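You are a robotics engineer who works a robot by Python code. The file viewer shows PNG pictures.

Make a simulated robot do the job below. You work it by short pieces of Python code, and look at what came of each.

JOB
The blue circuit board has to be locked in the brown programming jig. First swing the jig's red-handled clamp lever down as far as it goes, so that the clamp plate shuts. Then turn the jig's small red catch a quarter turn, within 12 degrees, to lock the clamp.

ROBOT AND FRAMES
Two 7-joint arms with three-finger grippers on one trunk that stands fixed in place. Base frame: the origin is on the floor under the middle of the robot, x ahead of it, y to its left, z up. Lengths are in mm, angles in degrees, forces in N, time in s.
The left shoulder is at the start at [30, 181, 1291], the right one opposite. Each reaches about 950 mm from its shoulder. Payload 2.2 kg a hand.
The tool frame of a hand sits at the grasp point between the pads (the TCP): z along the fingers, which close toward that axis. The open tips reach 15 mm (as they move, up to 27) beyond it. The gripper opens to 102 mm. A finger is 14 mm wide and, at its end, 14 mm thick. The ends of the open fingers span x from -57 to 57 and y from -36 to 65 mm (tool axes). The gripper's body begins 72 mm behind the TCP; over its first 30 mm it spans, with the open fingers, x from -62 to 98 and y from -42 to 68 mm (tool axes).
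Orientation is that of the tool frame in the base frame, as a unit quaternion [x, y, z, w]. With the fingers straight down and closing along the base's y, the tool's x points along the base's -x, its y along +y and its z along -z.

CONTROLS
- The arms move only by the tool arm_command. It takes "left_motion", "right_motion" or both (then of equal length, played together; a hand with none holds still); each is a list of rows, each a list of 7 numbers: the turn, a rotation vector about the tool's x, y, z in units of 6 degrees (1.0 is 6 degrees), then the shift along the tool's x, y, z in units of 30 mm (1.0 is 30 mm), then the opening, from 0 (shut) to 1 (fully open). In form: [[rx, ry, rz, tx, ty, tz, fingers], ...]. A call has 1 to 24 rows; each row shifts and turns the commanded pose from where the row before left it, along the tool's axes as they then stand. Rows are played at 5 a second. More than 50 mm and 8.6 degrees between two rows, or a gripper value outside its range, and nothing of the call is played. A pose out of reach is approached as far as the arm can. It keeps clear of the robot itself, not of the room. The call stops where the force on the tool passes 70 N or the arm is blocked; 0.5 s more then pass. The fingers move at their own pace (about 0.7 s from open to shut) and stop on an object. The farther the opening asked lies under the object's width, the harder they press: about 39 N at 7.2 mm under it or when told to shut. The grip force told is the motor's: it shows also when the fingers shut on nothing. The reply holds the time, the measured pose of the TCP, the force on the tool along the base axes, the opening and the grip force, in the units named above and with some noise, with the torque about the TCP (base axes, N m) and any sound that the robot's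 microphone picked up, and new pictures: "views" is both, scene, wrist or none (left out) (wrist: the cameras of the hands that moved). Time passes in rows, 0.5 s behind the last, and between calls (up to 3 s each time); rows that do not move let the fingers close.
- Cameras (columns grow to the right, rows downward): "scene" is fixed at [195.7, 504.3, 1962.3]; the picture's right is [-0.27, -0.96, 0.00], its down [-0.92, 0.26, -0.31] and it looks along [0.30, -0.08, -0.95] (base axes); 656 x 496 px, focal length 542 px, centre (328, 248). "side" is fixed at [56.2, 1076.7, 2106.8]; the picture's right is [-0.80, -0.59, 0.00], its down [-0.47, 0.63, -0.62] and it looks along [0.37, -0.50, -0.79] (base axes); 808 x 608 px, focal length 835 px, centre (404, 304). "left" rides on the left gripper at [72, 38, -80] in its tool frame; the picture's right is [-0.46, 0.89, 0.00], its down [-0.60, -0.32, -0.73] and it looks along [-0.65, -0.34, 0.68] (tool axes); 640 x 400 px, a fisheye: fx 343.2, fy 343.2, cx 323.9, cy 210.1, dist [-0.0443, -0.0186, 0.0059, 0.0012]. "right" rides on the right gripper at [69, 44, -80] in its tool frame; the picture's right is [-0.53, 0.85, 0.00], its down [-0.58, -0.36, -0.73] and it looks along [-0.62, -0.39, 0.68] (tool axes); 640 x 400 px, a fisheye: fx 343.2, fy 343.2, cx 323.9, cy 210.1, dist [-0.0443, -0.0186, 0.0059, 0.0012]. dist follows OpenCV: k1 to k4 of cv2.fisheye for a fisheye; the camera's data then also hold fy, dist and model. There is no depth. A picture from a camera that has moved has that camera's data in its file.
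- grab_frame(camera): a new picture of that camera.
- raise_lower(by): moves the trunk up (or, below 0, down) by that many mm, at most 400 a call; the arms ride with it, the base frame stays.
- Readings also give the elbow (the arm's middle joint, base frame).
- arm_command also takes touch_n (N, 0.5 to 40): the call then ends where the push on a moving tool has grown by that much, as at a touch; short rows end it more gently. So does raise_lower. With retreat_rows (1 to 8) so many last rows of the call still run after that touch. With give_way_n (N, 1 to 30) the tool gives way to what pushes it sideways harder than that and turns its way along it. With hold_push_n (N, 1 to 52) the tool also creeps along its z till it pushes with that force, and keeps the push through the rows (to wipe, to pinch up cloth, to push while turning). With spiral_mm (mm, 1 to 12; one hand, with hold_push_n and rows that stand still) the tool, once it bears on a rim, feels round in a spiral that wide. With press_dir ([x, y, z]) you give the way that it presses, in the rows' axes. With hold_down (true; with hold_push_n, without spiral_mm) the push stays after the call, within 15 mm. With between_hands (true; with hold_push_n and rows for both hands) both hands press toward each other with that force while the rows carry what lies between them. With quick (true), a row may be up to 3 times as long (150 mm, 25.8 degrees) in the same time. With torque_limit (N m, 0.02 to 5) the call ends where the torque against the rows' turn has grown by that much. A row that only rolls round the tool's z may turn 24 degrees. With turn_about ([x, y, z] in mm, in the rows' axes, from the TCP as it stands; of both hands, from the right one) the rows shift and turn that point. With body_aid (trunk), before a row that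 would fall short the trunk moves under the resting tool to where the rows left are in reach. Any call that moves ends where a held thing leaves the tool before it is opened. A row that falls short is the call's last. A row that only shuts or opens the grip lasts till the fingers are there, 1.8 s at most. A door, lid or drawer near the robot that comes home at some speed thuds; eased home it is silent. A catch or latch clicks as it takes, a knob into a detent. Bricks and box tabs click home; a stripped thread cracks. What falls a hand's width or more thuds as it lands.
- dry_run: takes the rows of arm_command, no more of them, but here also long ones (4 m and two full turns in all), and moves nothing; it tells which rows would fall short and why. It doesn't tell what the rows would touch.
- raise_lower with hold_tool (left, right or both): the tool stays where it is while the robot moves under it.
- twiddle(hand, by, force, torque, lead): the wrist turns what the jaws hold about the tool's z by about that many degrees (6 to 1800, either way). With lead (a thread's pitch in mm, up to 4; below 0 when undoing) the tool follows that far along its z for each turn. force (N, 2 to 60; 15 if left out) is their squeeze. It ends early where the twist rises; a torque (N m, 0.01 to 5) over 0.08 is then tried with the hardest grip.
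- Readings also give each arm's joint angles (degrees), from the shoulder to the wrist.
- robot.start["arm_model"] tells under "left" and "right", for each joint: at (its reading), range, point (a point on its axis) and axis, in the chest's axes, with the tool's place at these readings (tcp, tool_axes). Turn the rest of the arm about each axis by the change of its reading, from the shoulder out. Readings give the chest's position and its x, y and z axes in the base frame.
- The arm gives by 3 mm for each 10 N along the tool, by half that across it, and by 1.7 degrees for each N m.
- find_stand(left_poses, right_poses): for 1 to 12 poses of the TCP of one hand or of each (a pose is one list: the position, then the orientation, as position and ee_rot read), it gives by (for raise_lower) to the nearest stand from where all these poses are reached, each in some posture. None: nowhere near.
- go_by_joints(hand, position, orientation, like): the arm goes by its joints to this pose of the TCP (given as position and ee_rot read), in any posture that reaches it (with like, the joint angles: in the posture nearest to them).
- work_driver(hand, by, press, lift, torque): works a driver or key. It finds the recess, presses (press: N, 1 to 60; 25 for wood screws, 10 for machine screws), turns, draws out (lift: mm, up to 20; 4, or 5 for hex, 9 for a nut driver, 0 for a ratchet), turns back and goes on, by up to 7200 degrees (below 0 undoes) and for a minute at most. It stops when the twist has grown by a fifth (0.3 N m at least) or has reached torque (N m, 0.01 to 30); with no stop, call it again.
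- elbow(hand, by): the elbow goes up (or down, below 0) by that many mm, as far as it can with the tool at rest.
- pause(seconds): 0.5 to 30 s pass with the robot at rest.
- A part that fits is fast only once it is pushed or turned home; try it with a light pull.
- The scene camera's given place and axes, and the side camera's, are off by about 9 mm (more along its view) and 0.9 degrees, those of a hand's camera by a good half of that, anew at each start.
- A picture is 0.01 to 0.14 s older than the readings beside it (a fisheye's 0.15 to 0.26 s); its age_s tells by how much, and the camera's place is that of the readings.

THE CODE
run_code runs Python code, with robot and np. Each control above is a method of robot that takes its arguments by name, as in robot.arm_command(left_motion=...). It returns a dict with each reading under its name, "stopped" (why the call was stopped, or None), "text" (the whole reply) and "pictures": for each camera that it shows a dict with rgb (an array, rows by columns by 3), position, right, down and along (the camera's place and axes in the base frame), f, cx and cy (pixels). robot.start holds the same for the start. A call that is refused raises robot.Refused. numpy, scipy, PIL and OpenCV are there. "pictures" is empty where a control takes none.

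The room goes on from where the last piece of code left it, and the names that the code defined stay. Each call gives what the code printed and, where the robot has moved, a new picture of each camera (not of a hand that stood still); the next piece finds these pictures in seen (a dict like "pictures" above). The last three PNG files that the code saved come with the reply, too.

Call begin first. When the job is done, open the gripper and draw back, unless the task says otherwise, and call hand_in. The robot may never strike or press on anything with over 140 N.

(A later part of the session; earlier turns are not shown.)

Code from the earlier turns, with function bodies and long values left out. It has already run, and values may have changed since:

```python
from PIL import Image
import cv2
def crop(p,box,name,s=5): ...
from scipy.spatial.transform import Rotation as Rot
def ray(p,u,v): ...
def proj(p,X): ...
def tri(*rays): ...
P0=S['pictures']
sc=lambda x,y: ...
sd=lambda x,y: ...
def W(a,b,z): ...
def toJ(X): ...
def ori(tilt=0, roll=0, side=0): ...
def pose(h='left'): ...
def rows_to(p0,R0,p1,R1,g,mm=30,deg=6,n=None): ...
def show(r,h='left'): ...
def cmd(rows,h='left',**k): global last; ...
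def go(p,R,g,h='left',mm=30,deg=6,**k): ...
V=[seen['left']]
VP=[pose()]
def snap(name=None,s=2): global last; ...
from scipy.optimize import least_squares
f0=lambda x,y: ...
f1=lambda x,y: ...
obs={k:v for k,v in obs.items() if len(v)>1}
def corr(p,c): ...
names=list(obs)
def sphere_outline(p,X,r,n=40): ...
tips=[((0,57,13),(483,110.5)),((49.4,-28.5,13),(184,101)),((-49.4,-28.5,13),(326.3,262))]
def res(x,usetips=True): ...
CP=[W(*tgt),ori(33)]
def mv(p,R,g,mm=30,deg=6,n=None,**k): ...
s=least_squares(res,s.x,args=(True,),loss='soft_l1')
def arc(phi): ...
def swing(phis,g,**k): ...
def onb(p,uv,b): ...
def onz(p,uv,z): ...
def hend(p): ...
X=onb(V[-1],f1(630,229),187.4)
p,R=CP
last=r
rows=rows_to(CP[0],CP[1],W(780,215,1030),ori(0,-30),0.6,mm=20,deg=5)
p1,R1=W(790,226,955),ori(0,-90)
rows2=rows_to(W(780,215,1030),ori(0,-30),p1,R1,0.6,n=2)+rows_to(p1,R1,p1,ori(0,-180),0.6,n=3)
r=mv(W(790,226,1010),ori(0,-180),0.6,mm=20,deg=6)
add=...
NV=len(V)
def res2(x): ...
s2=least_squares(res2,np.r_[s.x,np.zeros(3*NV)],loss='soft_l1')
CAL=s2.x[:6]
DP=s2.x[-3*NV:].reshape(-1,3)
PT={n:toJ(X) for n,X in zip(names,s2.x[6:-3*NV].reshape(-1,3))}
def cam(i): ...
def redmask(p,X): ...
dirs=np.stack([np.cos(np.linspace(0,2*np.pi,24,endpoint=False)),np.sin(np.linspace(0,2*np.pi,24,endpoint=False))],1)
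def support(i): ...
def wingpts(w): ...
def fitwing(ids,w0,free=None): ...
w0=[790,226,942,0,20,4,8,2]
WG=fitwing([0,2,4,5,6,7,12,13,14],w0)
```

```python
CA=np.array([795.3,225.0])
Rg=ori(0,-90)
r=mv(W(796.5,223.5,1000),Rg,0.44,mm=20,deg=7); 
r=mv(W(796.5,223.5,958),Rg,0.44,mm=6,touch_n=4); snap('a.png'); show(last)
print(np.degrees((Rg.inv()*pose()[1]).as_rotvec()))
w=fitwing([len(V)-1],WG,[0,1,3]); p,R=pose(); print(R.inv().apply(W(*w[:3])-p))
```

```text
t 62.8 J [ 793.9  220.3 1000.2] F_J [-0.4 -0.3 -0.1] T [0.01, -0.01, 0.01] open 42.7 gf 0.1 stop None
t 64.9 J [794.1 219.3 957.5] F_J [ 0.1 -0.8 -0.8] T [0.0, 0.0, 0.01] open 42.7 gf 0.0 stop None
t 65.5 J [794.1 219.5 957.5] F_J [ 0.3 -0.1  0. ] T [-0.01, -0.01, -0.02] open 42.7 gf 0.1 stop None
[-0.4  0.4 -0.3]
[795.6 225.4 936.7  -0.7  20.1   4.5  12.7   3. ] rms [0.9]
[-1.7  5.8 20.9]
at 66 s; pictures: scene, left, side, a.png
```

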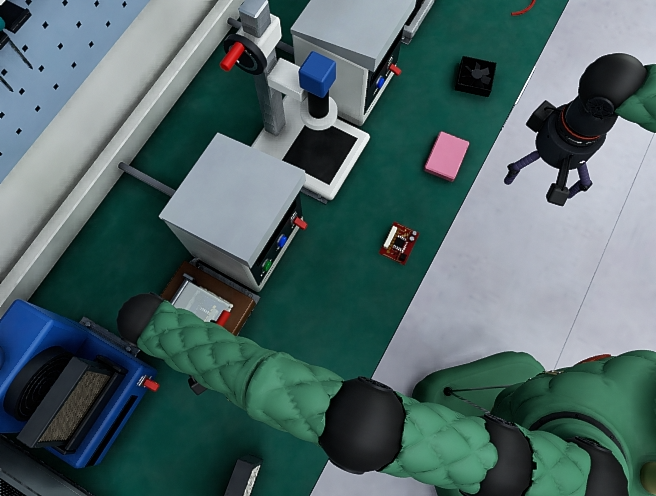

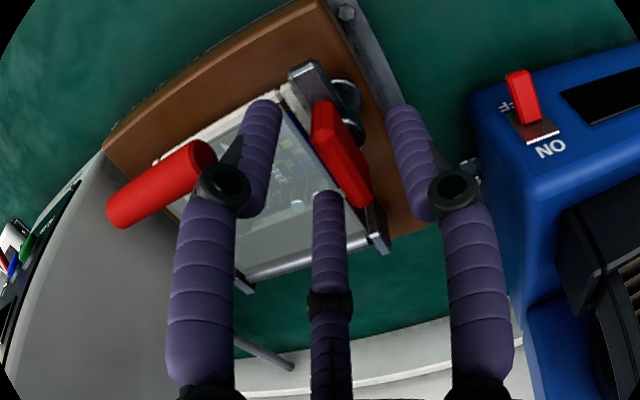

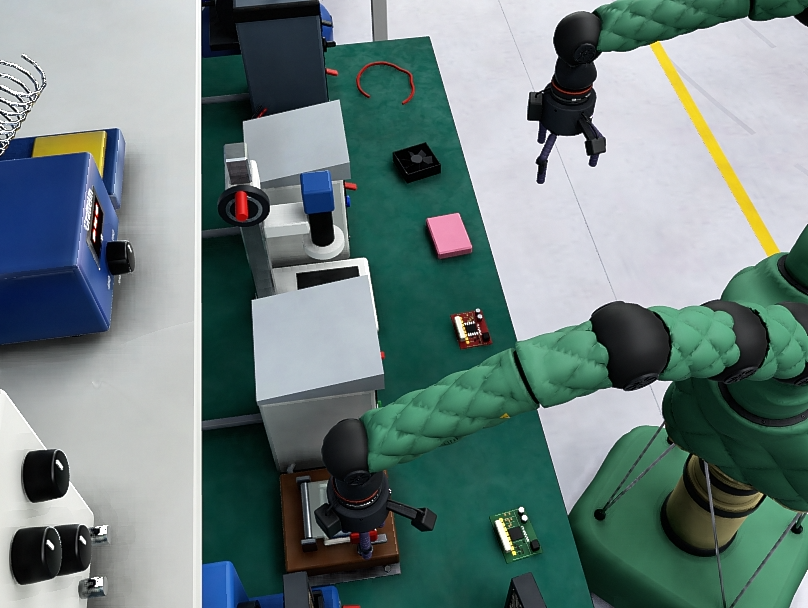

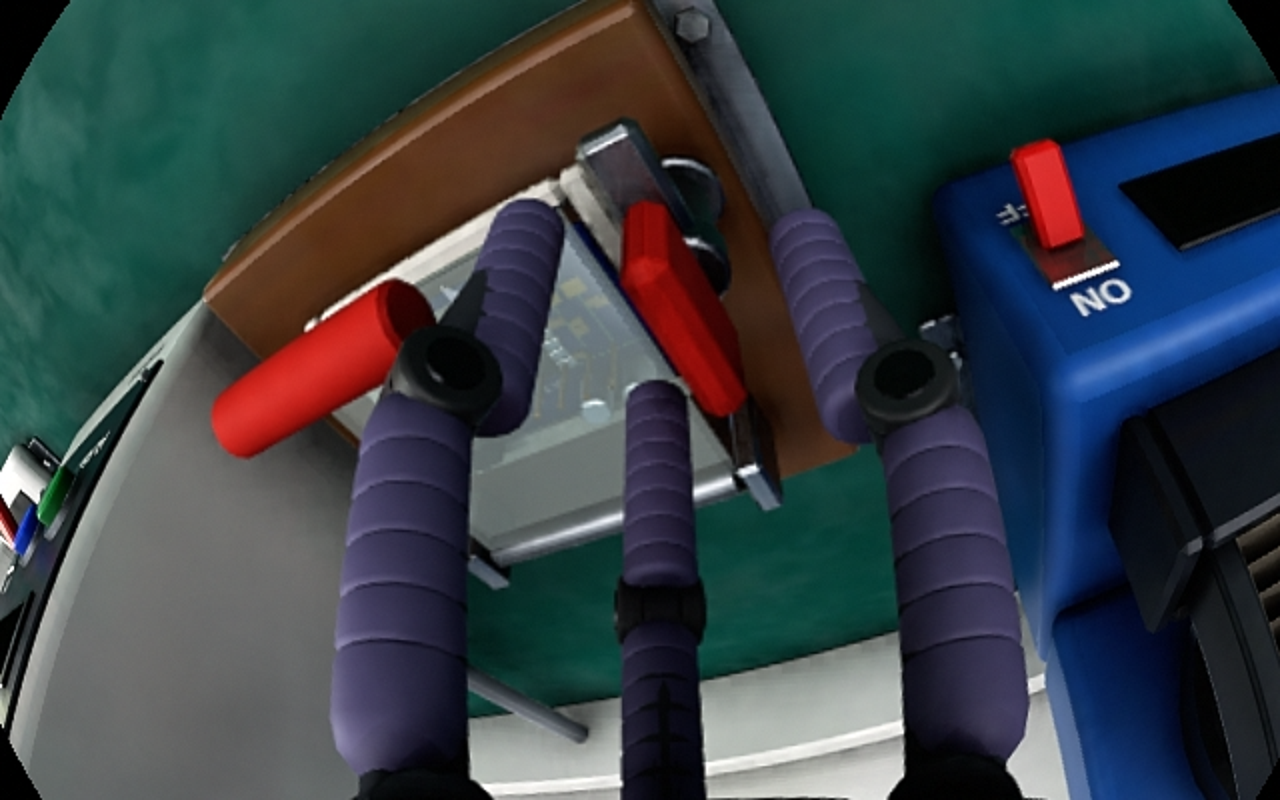

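```python
r=mv(CP[0]+Rg.apply([-1.5,1.8,0]),Rg,0.24,n=4)
for g in (0.19,0.15):
    r=cmd([[0,0,0,0,0,0,g]]*4); print(toJ(r['left_mean force']))
snap('a.png')
```

```text
t 67.0 J [795.2 221.3 957.3] F_J [-1.1 -3.1 -0.2] T [-0.07, 0.06, -0.02] open 21.9 gf 0.2 stop None
t 68.4 J [795.1 220.5 958.8] F_J [-1.6 -6.6  1.6] T [-0.23, -0.0, 0.01] open 17.7 gf 0.5 stop None
[-0.4 -5.4 -0. ]
t 70.0 J [795.1 219.8 958.6] F_J [-0.1 -6.6 -1. ] T [-0.19, 0.04, -0.01] open 14.5 gf 7.7 stop None
[-0.2 -6.6  0.3]
at 71 s; pictures: scene, left, side, a.png
```

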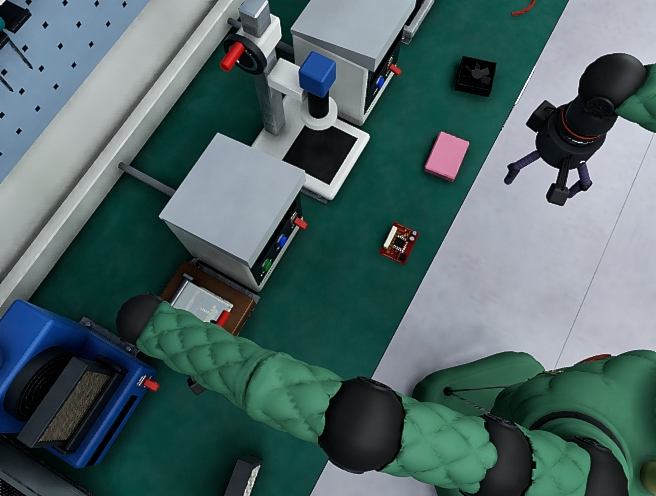

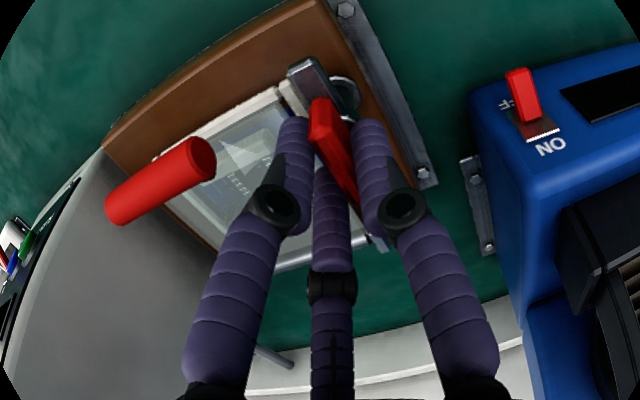

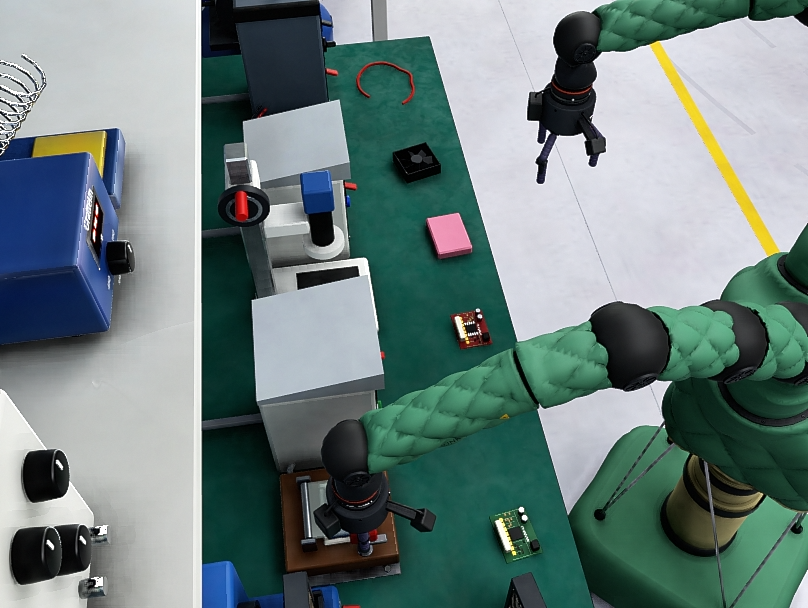

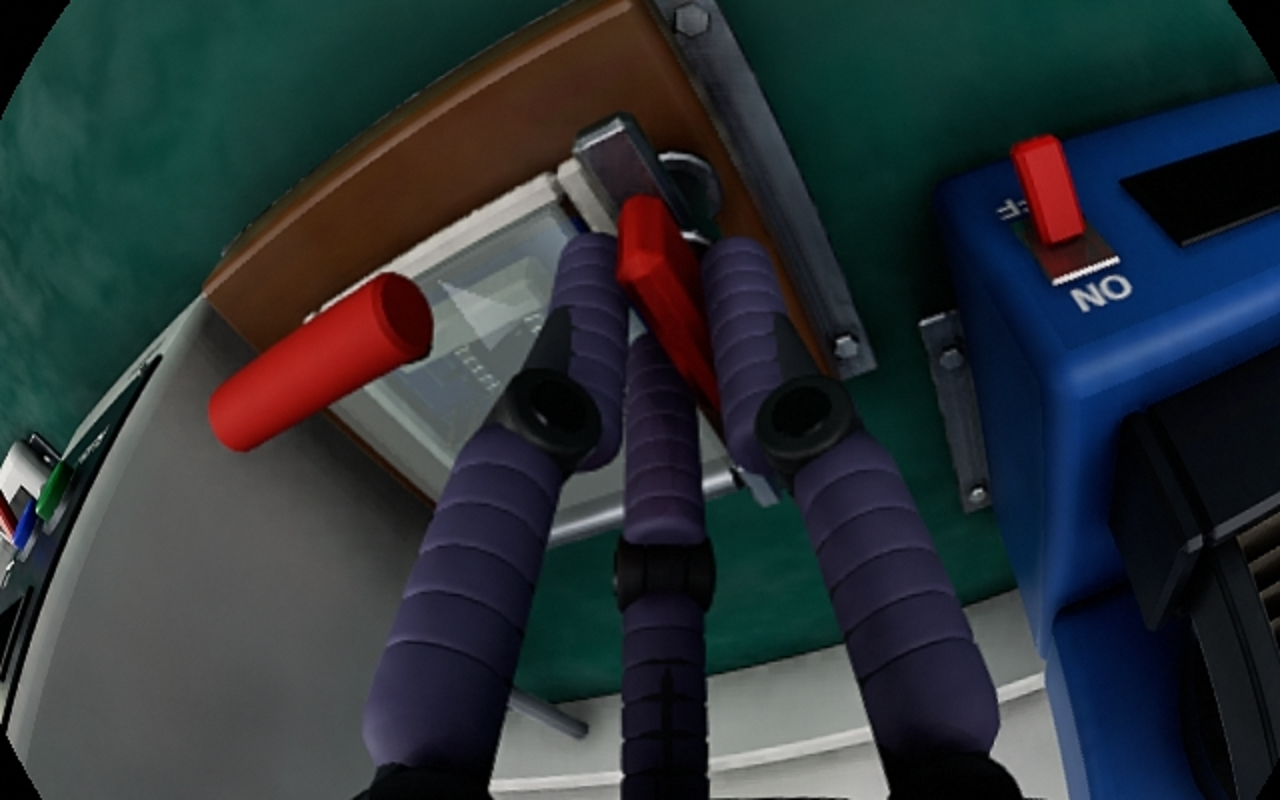

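```python
G2=0.125
r=mv(CP[0]+W(0,-2,0),Rg,G2,n=2); r=cmd([[0,0,0,0,0,0,G2]]*3); print(toJ(r['left_mean force']))
AX=np.array([0,3.6,0.]); 
def turn(deg,n,g,**k):
    p,R=CP; c=p+R.apply(AX); rows=[]
    for i in range(n):
        R1=R*Rot.from_rotvec([0,0,np.radians(deg/n)]); p1=c-R1.apply(AX)
        rows+=rows_to(p,R,p1,R1,g,n=1); p,R=p1,R1
    r=cmd(rows,**k)
    if r['stopped']: CP[:]=pose()
    else: CP[:]=[p,R]
    print('rolled',np.degrees((Rg.inv()*pose()[1]).as_rotvec()), [l for l in r['text'].split('\n') if 'heard' in l])
    return r
r=turn(-20,8,G2,torque_limit=0.4); snap('a.png'); print(toJ(last['left_mean force']))
```

```text
t 71.1 J [796.3 219.1 958.1] F_J [ 0.  -4.5  0.1] T [-0.11, 0.03, -0.03] open 14.3 gf 22.4 stop None
t 71.8 J [796.3 219.1 958.1] F_J [ 0.3 -3.7  0.7] T [-0.11, -0.0, 0.01] open 14.3 gf 21.8 stop None
[ 0.4 -3.6 -0.3]
t 73.8 J [796.9 219.9 956.6] F_J [-3.7 -1.3  2.8] T [-0.08, 0.21, -0.04] open 14.3 gf 21.7 stop None
rolled [  0.    0.3 -19.8] []
[-2.7 -2.7  2.6]
at 74 s; pictures: scene, left, side, a.png
```

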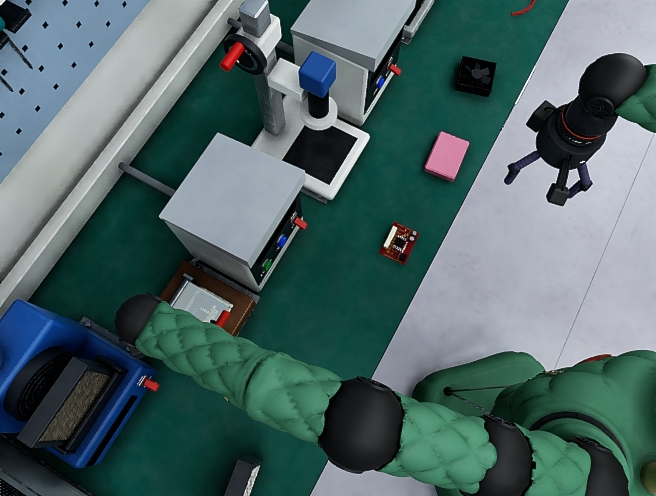

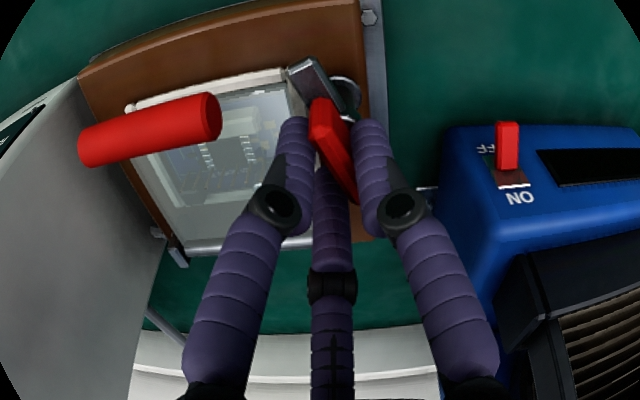

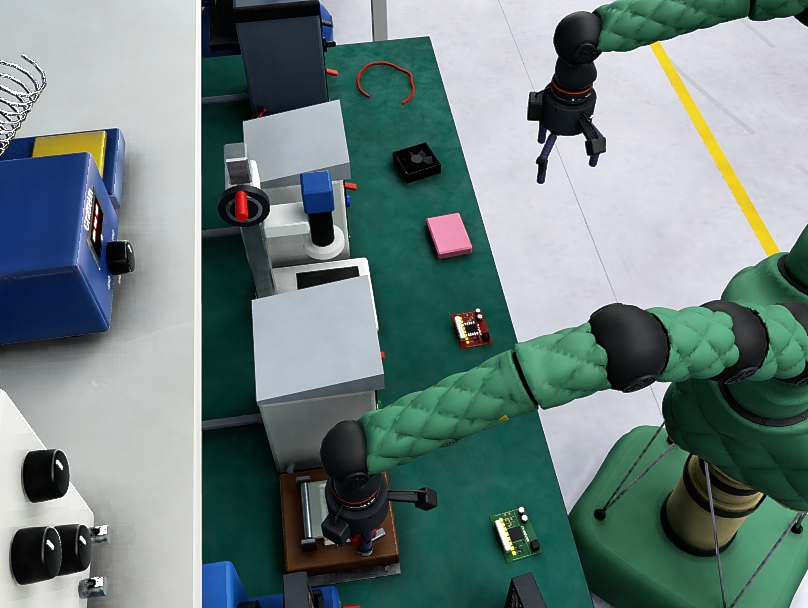

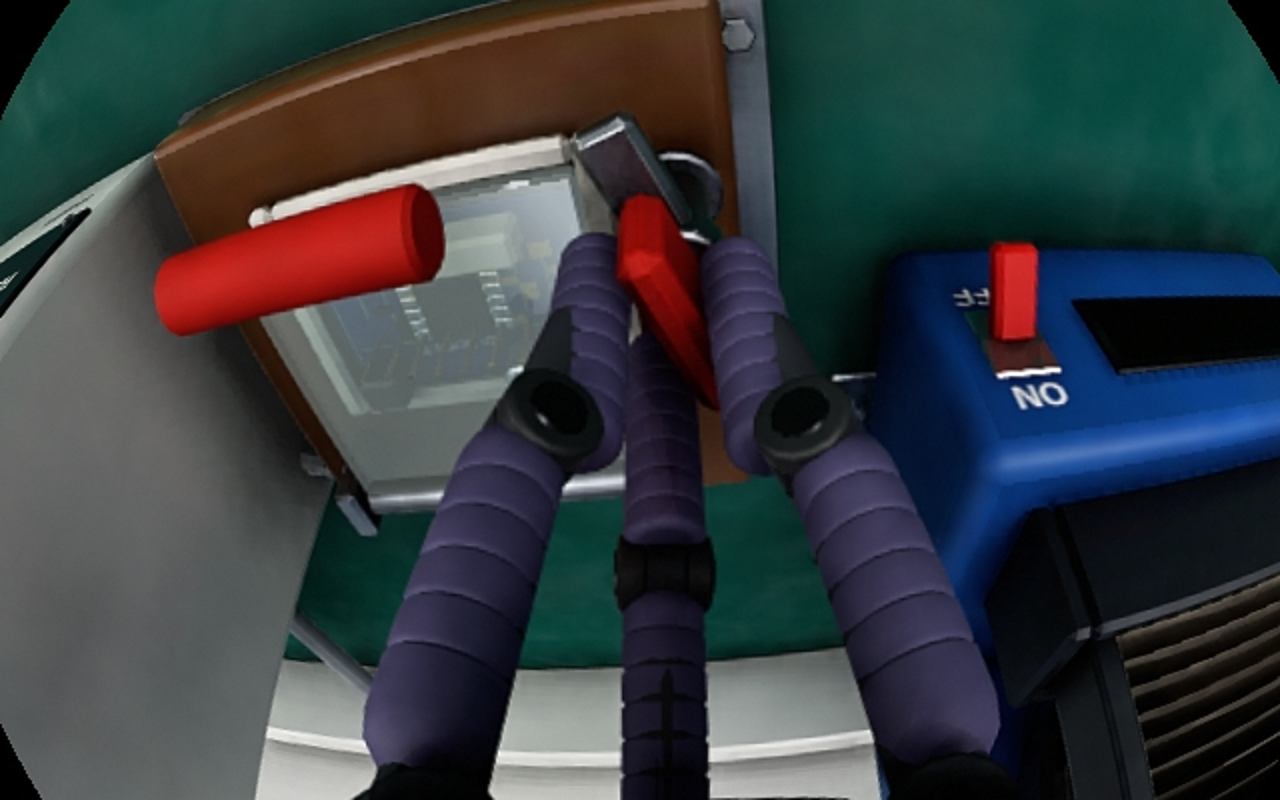

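```python
def relieve():
    global last
    last=robot.pause(seconds=0.6); F=np.array(last['left_mean force'])
    d=np.clip(F*0.25,-2,2)
    mv(CP[0]+d,CP[1],G2,n=1)
for d,n in ((-25,10),(-25,10),(-20,12)):
    relieve()
    r=turn(d,n,G2,torque_limit=0.35)
    if r['stopped']: break
snap('a.png'); show(last); print(toJ(last['left_mean force']))
```

```text
t 75.3 J [796.9 219.9 956.6] F_J [-3.4 -1.8  1.3] T [-0.1, 0.17, -0.01] open 14.3 gf 21.7 stop None
t 77.8 J [798.9 221.7 957.7] F_J [-1.4 -2.4  0.7] T [-0.11, 0.16, -0.03] open 14.3 gf 21.8 stop None
rolled [ -0.4   0.3 -45.2] []
t 79.0 J [798.8 221.8 957.7] F_J [-0.4 -1.2  0. ] T [-0.01, 0.01, 0.03] open 14.2 gf 21.6 stop None
t 81.3 J [798.4 222.8 957.2] F_J [-0.1 -0.8  0.4] T [-0.1, 0.1, -0.03] open 14.2 gf 21.8 stop None
rolled [ -0.    0.1 -69.9] []
t 82.6 J [798.3 222.8 957.2] F_J [ 2.6 -0.9  1.1] T [-0.14, 0.07, 0.0] open 14.2 gf 21.5 stop None
t 85.3 J [799.6 224.3 957.4] F_J [-1.9 -1.8 -0.6] T [-0.11, 0.11, -0.04] open 14.2 gf 21.1 stop None
rolled [ -0.4   0.3 -89.7] ['heard: click']
t 85.9 J [799.6 224.3 957.4] F_J [-2.9 -2.5 -0.7] T [-0.08, 0.12, -0.03] open 14.2 gf 21.6 stop None
[-2.9 -1.9  0.1]
at 86 s; pictures: scene, left, side, a.png
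```

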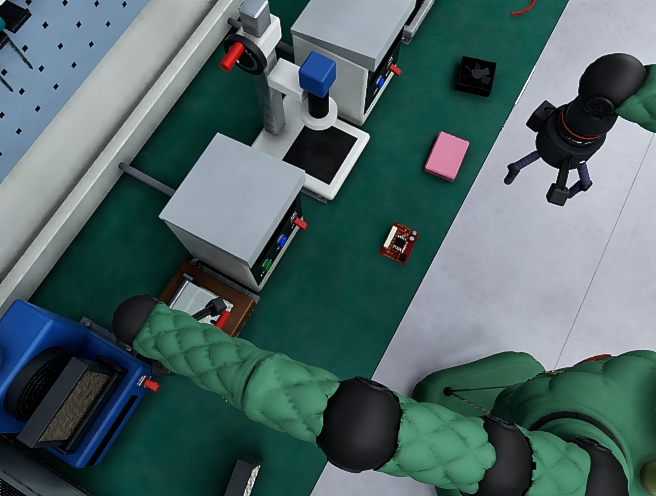

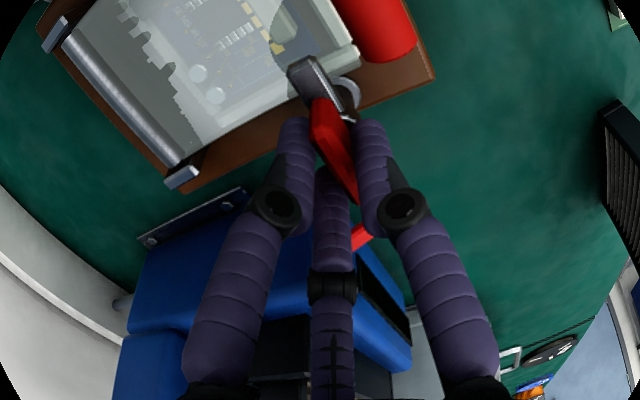

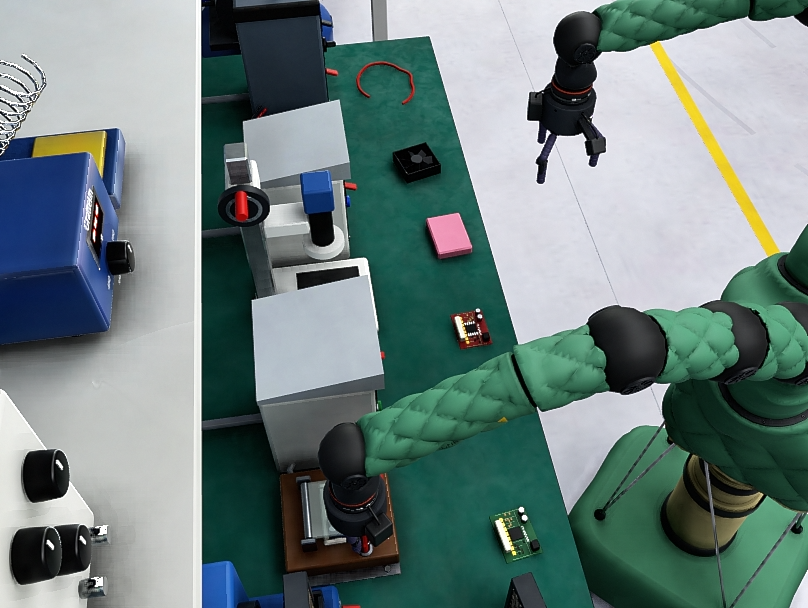

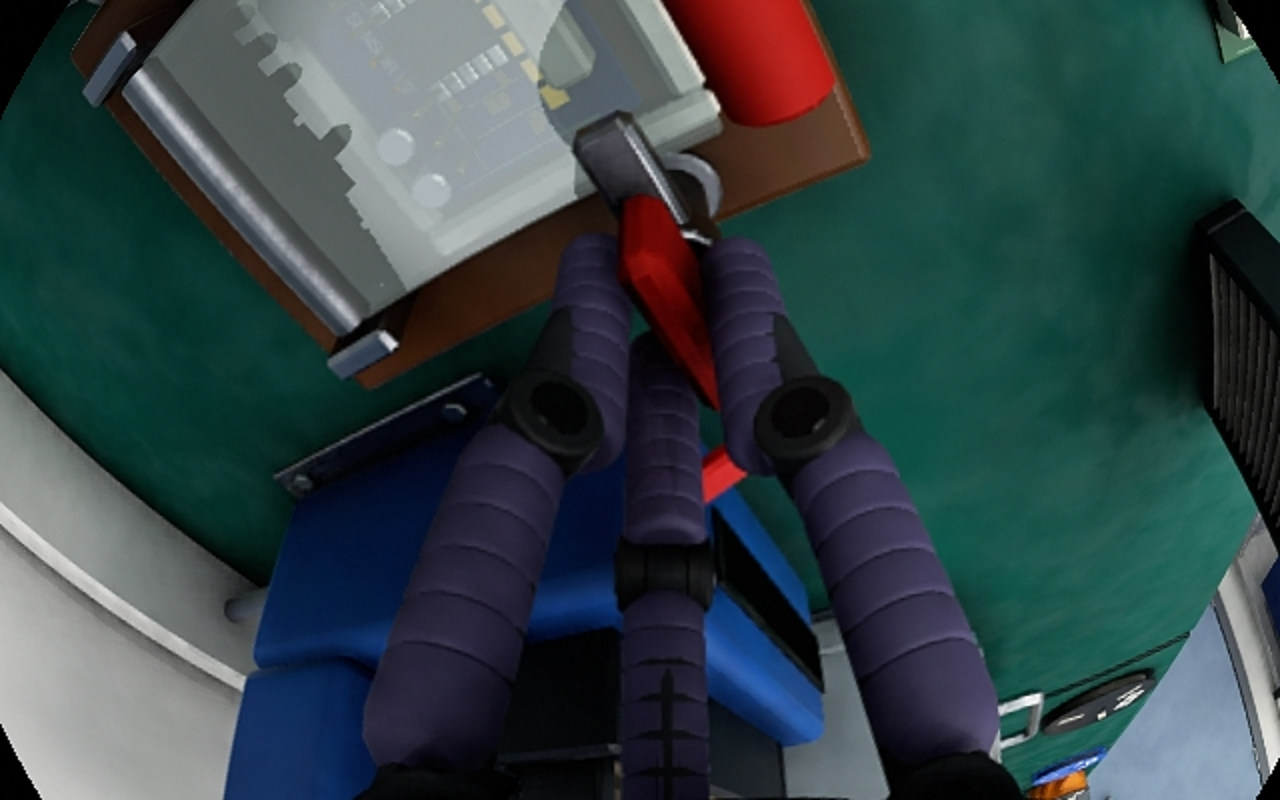

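```python
relieve()
cmd([[0,0,0,0,0,0,0.40]]*4)
r=mv(CP[0]+W(0,0,55),CP[1],0.40,mm=7,touch_n=6)
if not r['stopped']:
    snap('a.png'); i1=len(V)-1
    mv(W(790,226,1012),ori(0,-90),0.7,deg=7); snap('b.png'); i2=len(V)-1
    mv(W(780,215,1032),ori(0,-30),0.7,deg=7); snap('c.png'); i3=len(V)-1
    w1=WG.copy(); w1[3]=90
    fitwing([i1,i2,i3],w1,[0,1,2,3])
    print(onb(V[i3],f1(603,259),187.4), toJ(onb(V[12],f1(603,259),187.4)))
```

```text
t 87.2 J [799.5 224.3 957.4] F_J [ 0.5 -0.8 -0.2] T [-0.02, 0.01, -0.01] open 14.2 gf 21.2 stop None
t 88.6 J [797.3 223.4 957.3] F_J [-0.4  0.1 -0.2] T [0.03, 0.0, 0.01] open 38.0 gf 0.1 stop None
t 91.3 J [ 798.3  223.2 1014.1] F_J [-0.1 -0.1 -0.7] T [-0.01, -0.01, 0.0] open 38.0 gf 0.0 stop None
t 95.0 J [ 789.4  225.1 1010.9] F_J [-0.   0.1  0.3] T [-0.01, -0.01, 0.01] open 69.2 gf 0.1 stop None
t 97.9 J [ 778.9  212.4 1030.5] F_J [ 0.2  0.2 -0.2] T [0.0, 0.0, -0.02] open 69.2 gf 0.0 stop None
[795.  225.1 936.4  89.4  20.1   4.5  12.7   3. ] rms [0.8 1.3 1.6]
[408.3 673.3 951.2] [763.2 187.4 950.4]
at 99 s; pictures: scene, left, side, a.png, b.png, c.png
```

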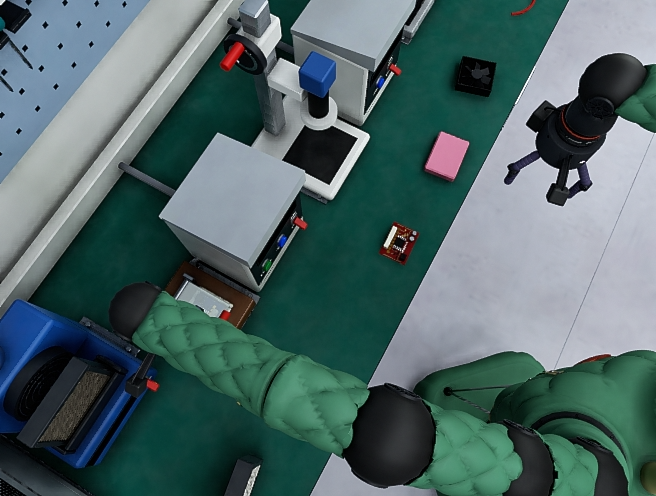

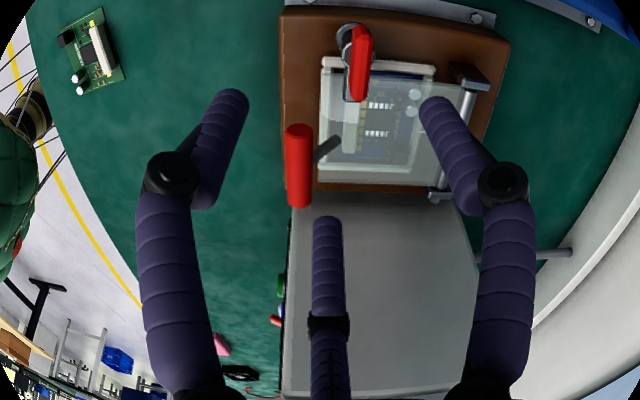

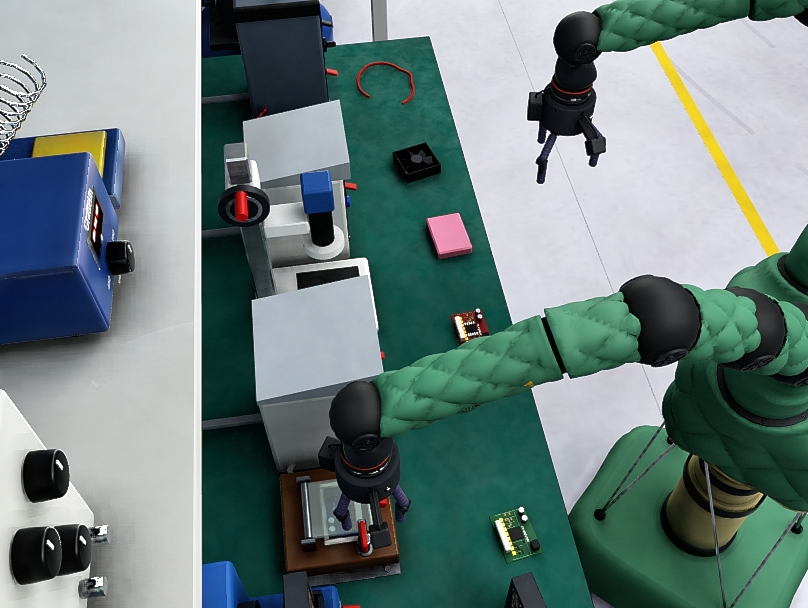

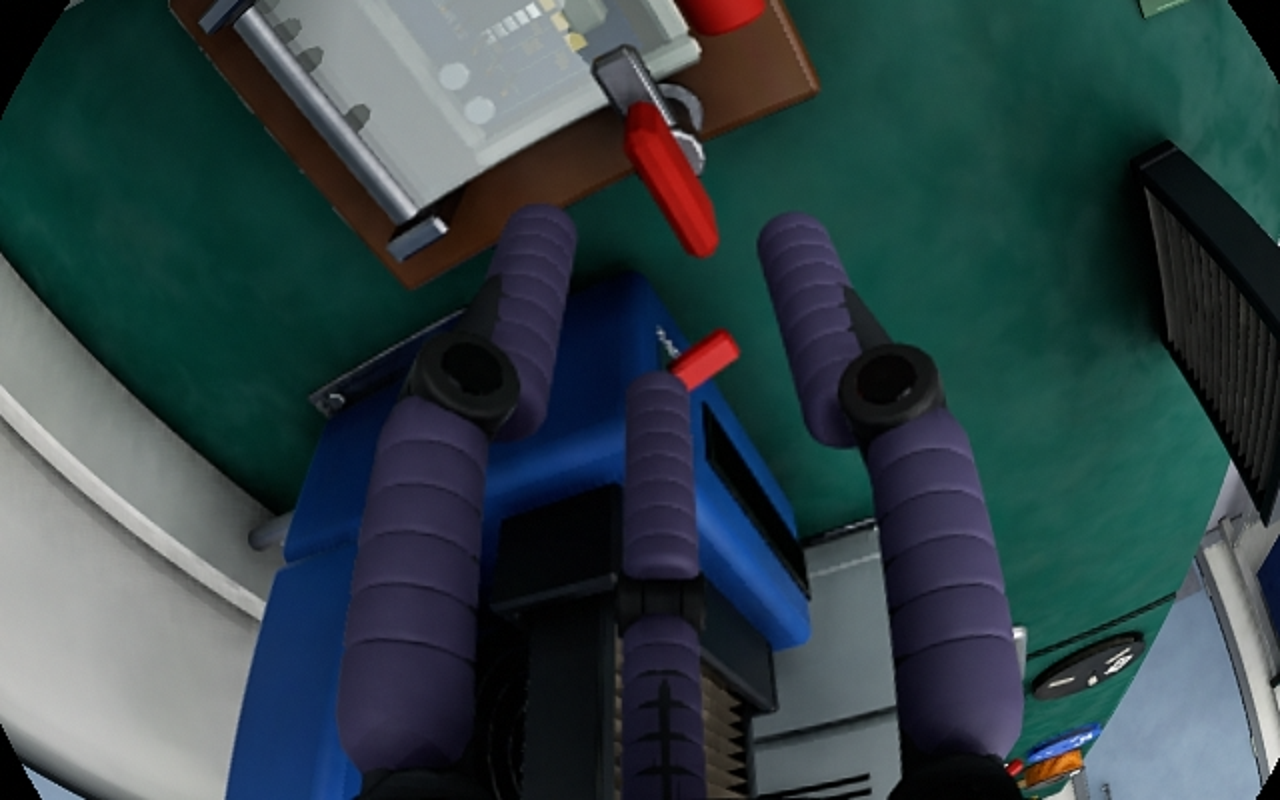

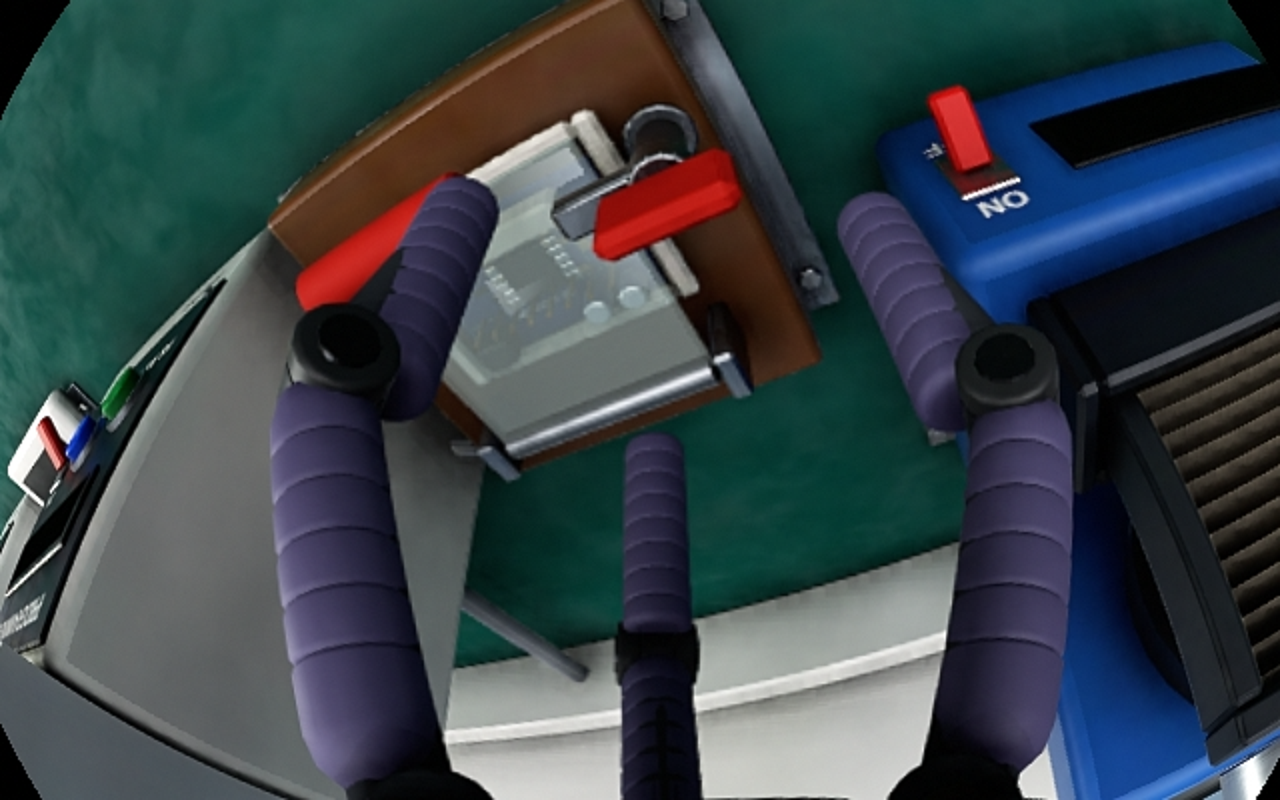

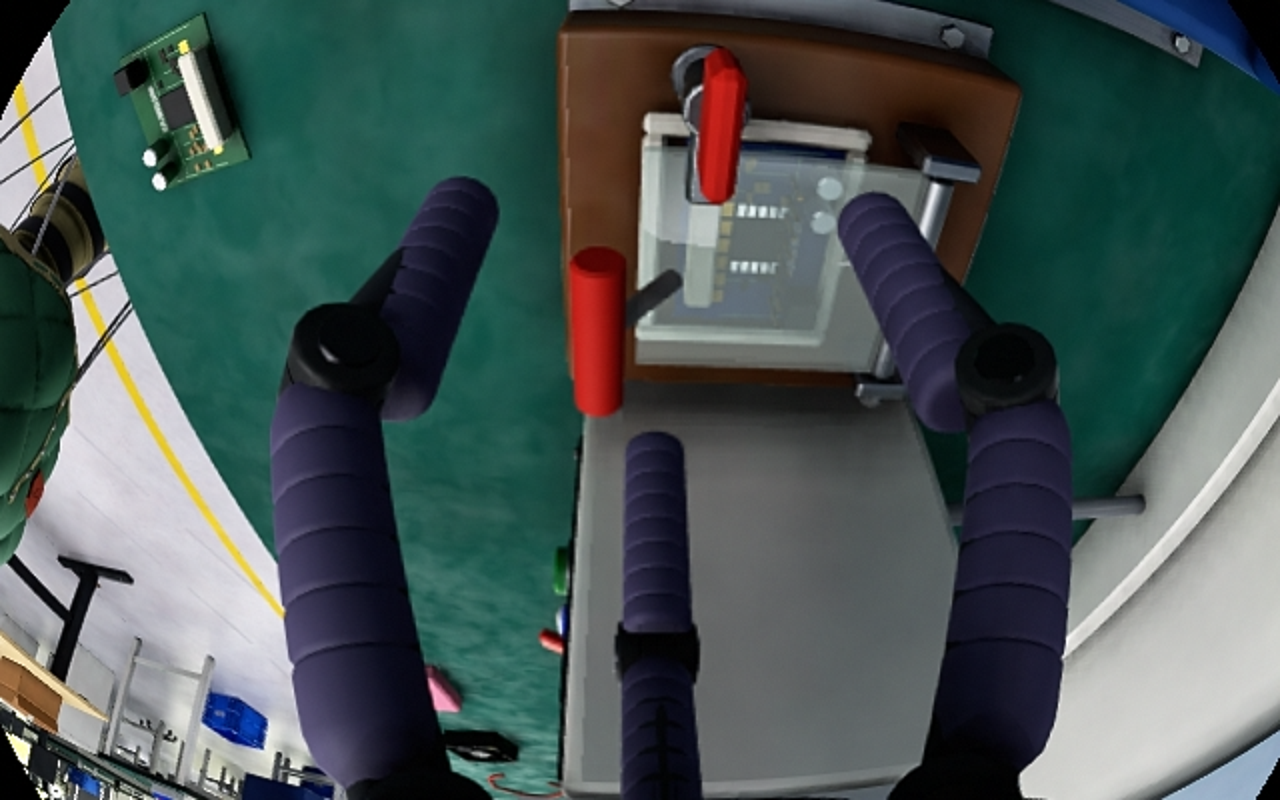

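```python
mv(W(740,215,1130),ori(0,-30),1.0,mm=25)
mv(W(560,290,1190),ori(0,-45),1.0,mm=30)
last=robot.pause(seconds=2)
a=robot.grab_frame(camera='side')['pictures']['side']; b=robot.grab_frame(camera='scene')['pictures']['scene']
crop(a,(245,435,415,600),'a.png',6); crop(b,(110,240,280,400),'b.png',6)
Image.fromarray(np.hstack([P0['scene']['rgb'],b['rgb']])).save('c.png')
```

```text
t 100.1 J [ 740.9  213.8 1130.4] F_J [0.1 0.2 0.3] T [0.02, 0.02, 0.0] open 99.7 gf 0.0 stop None
t 102.6 J [ 561.6  286.4 1190.6] F_J [ 0.1 -1.1  0.2] T [-0.03, -0.0, 0.0] open 99.7 gf 0.0 stop None
at 105 s; pictures: scene, left, side, a.png, b.png, c.png
```

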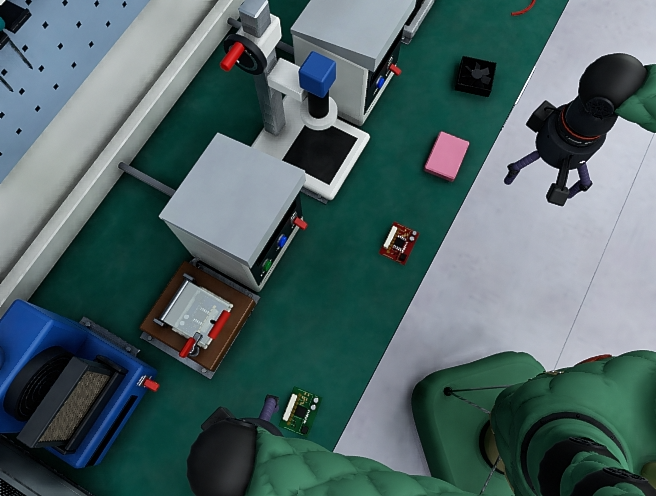

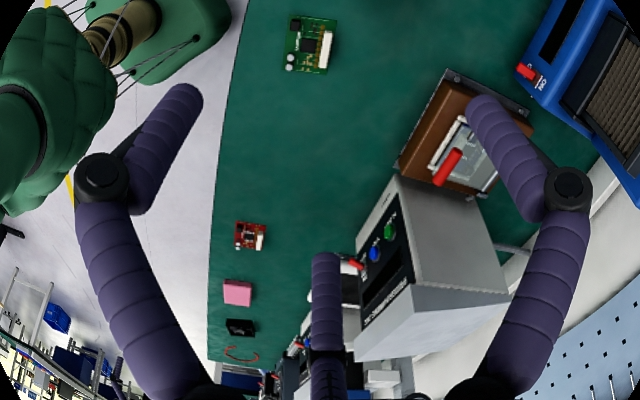

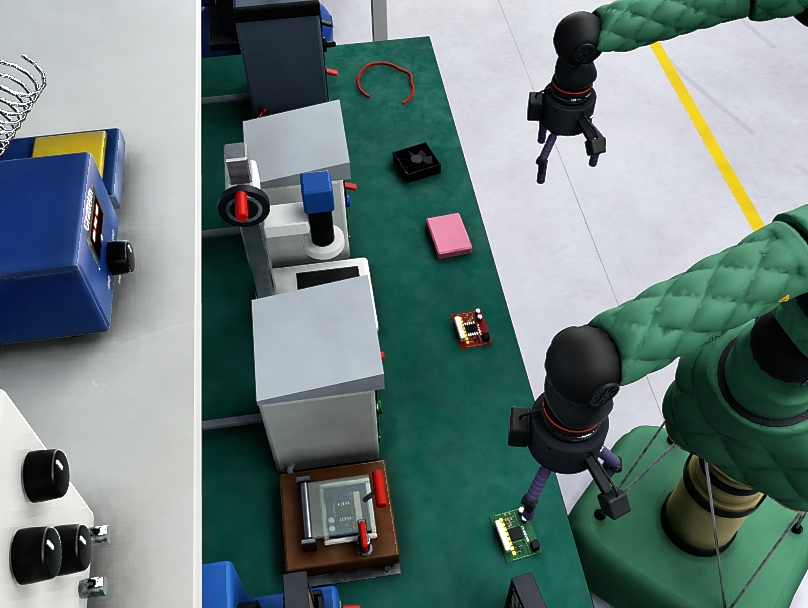

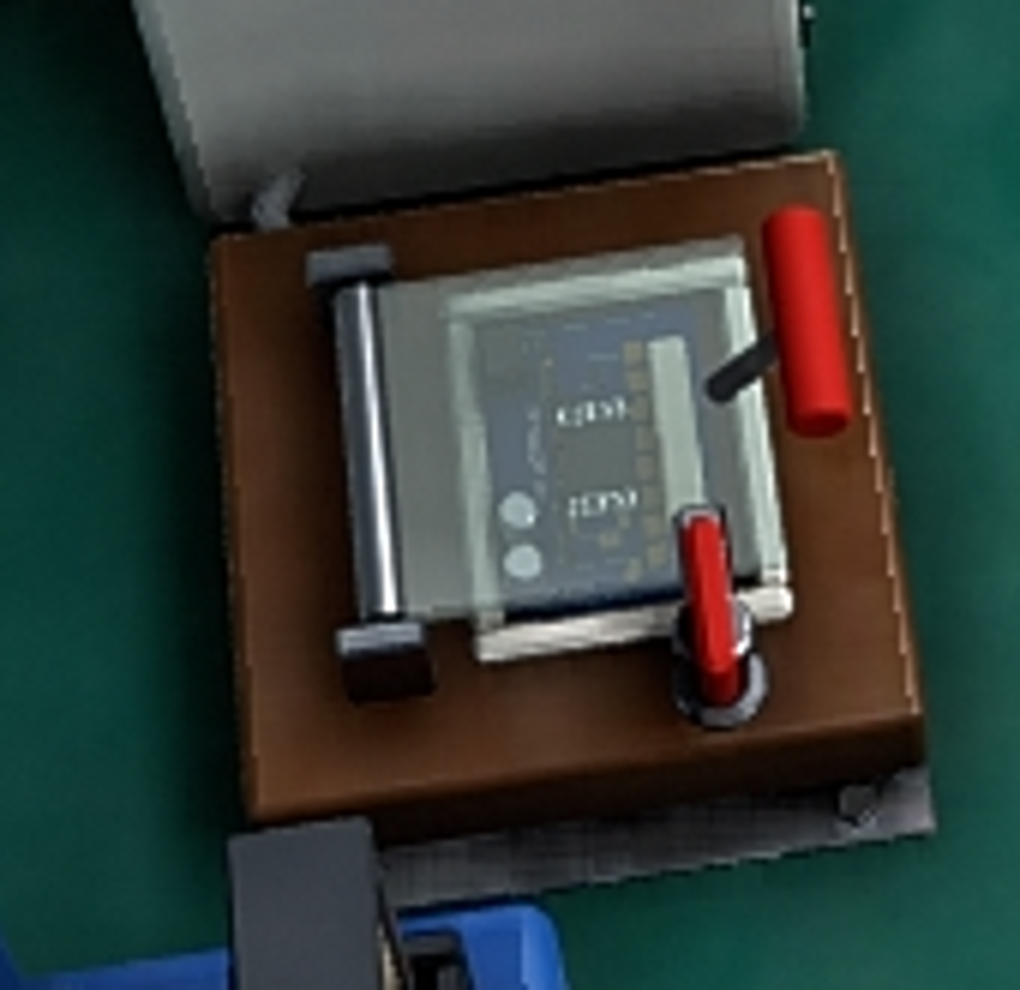

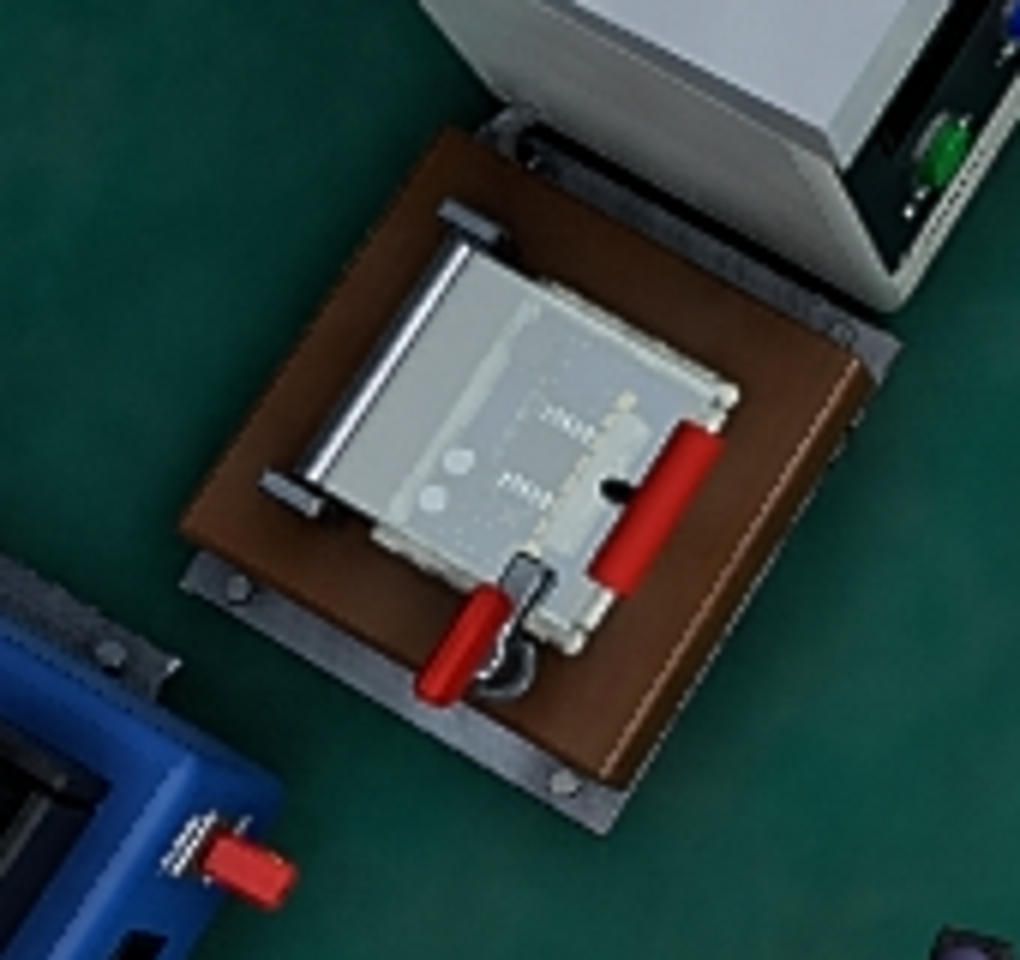

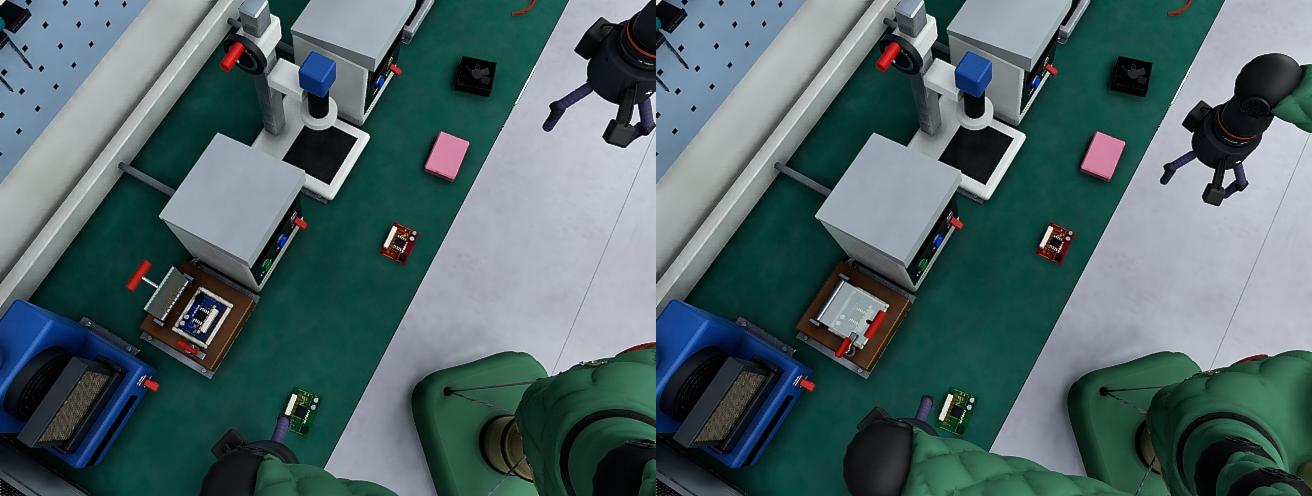

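Request:
hand_in()

```text
Handed in.
```

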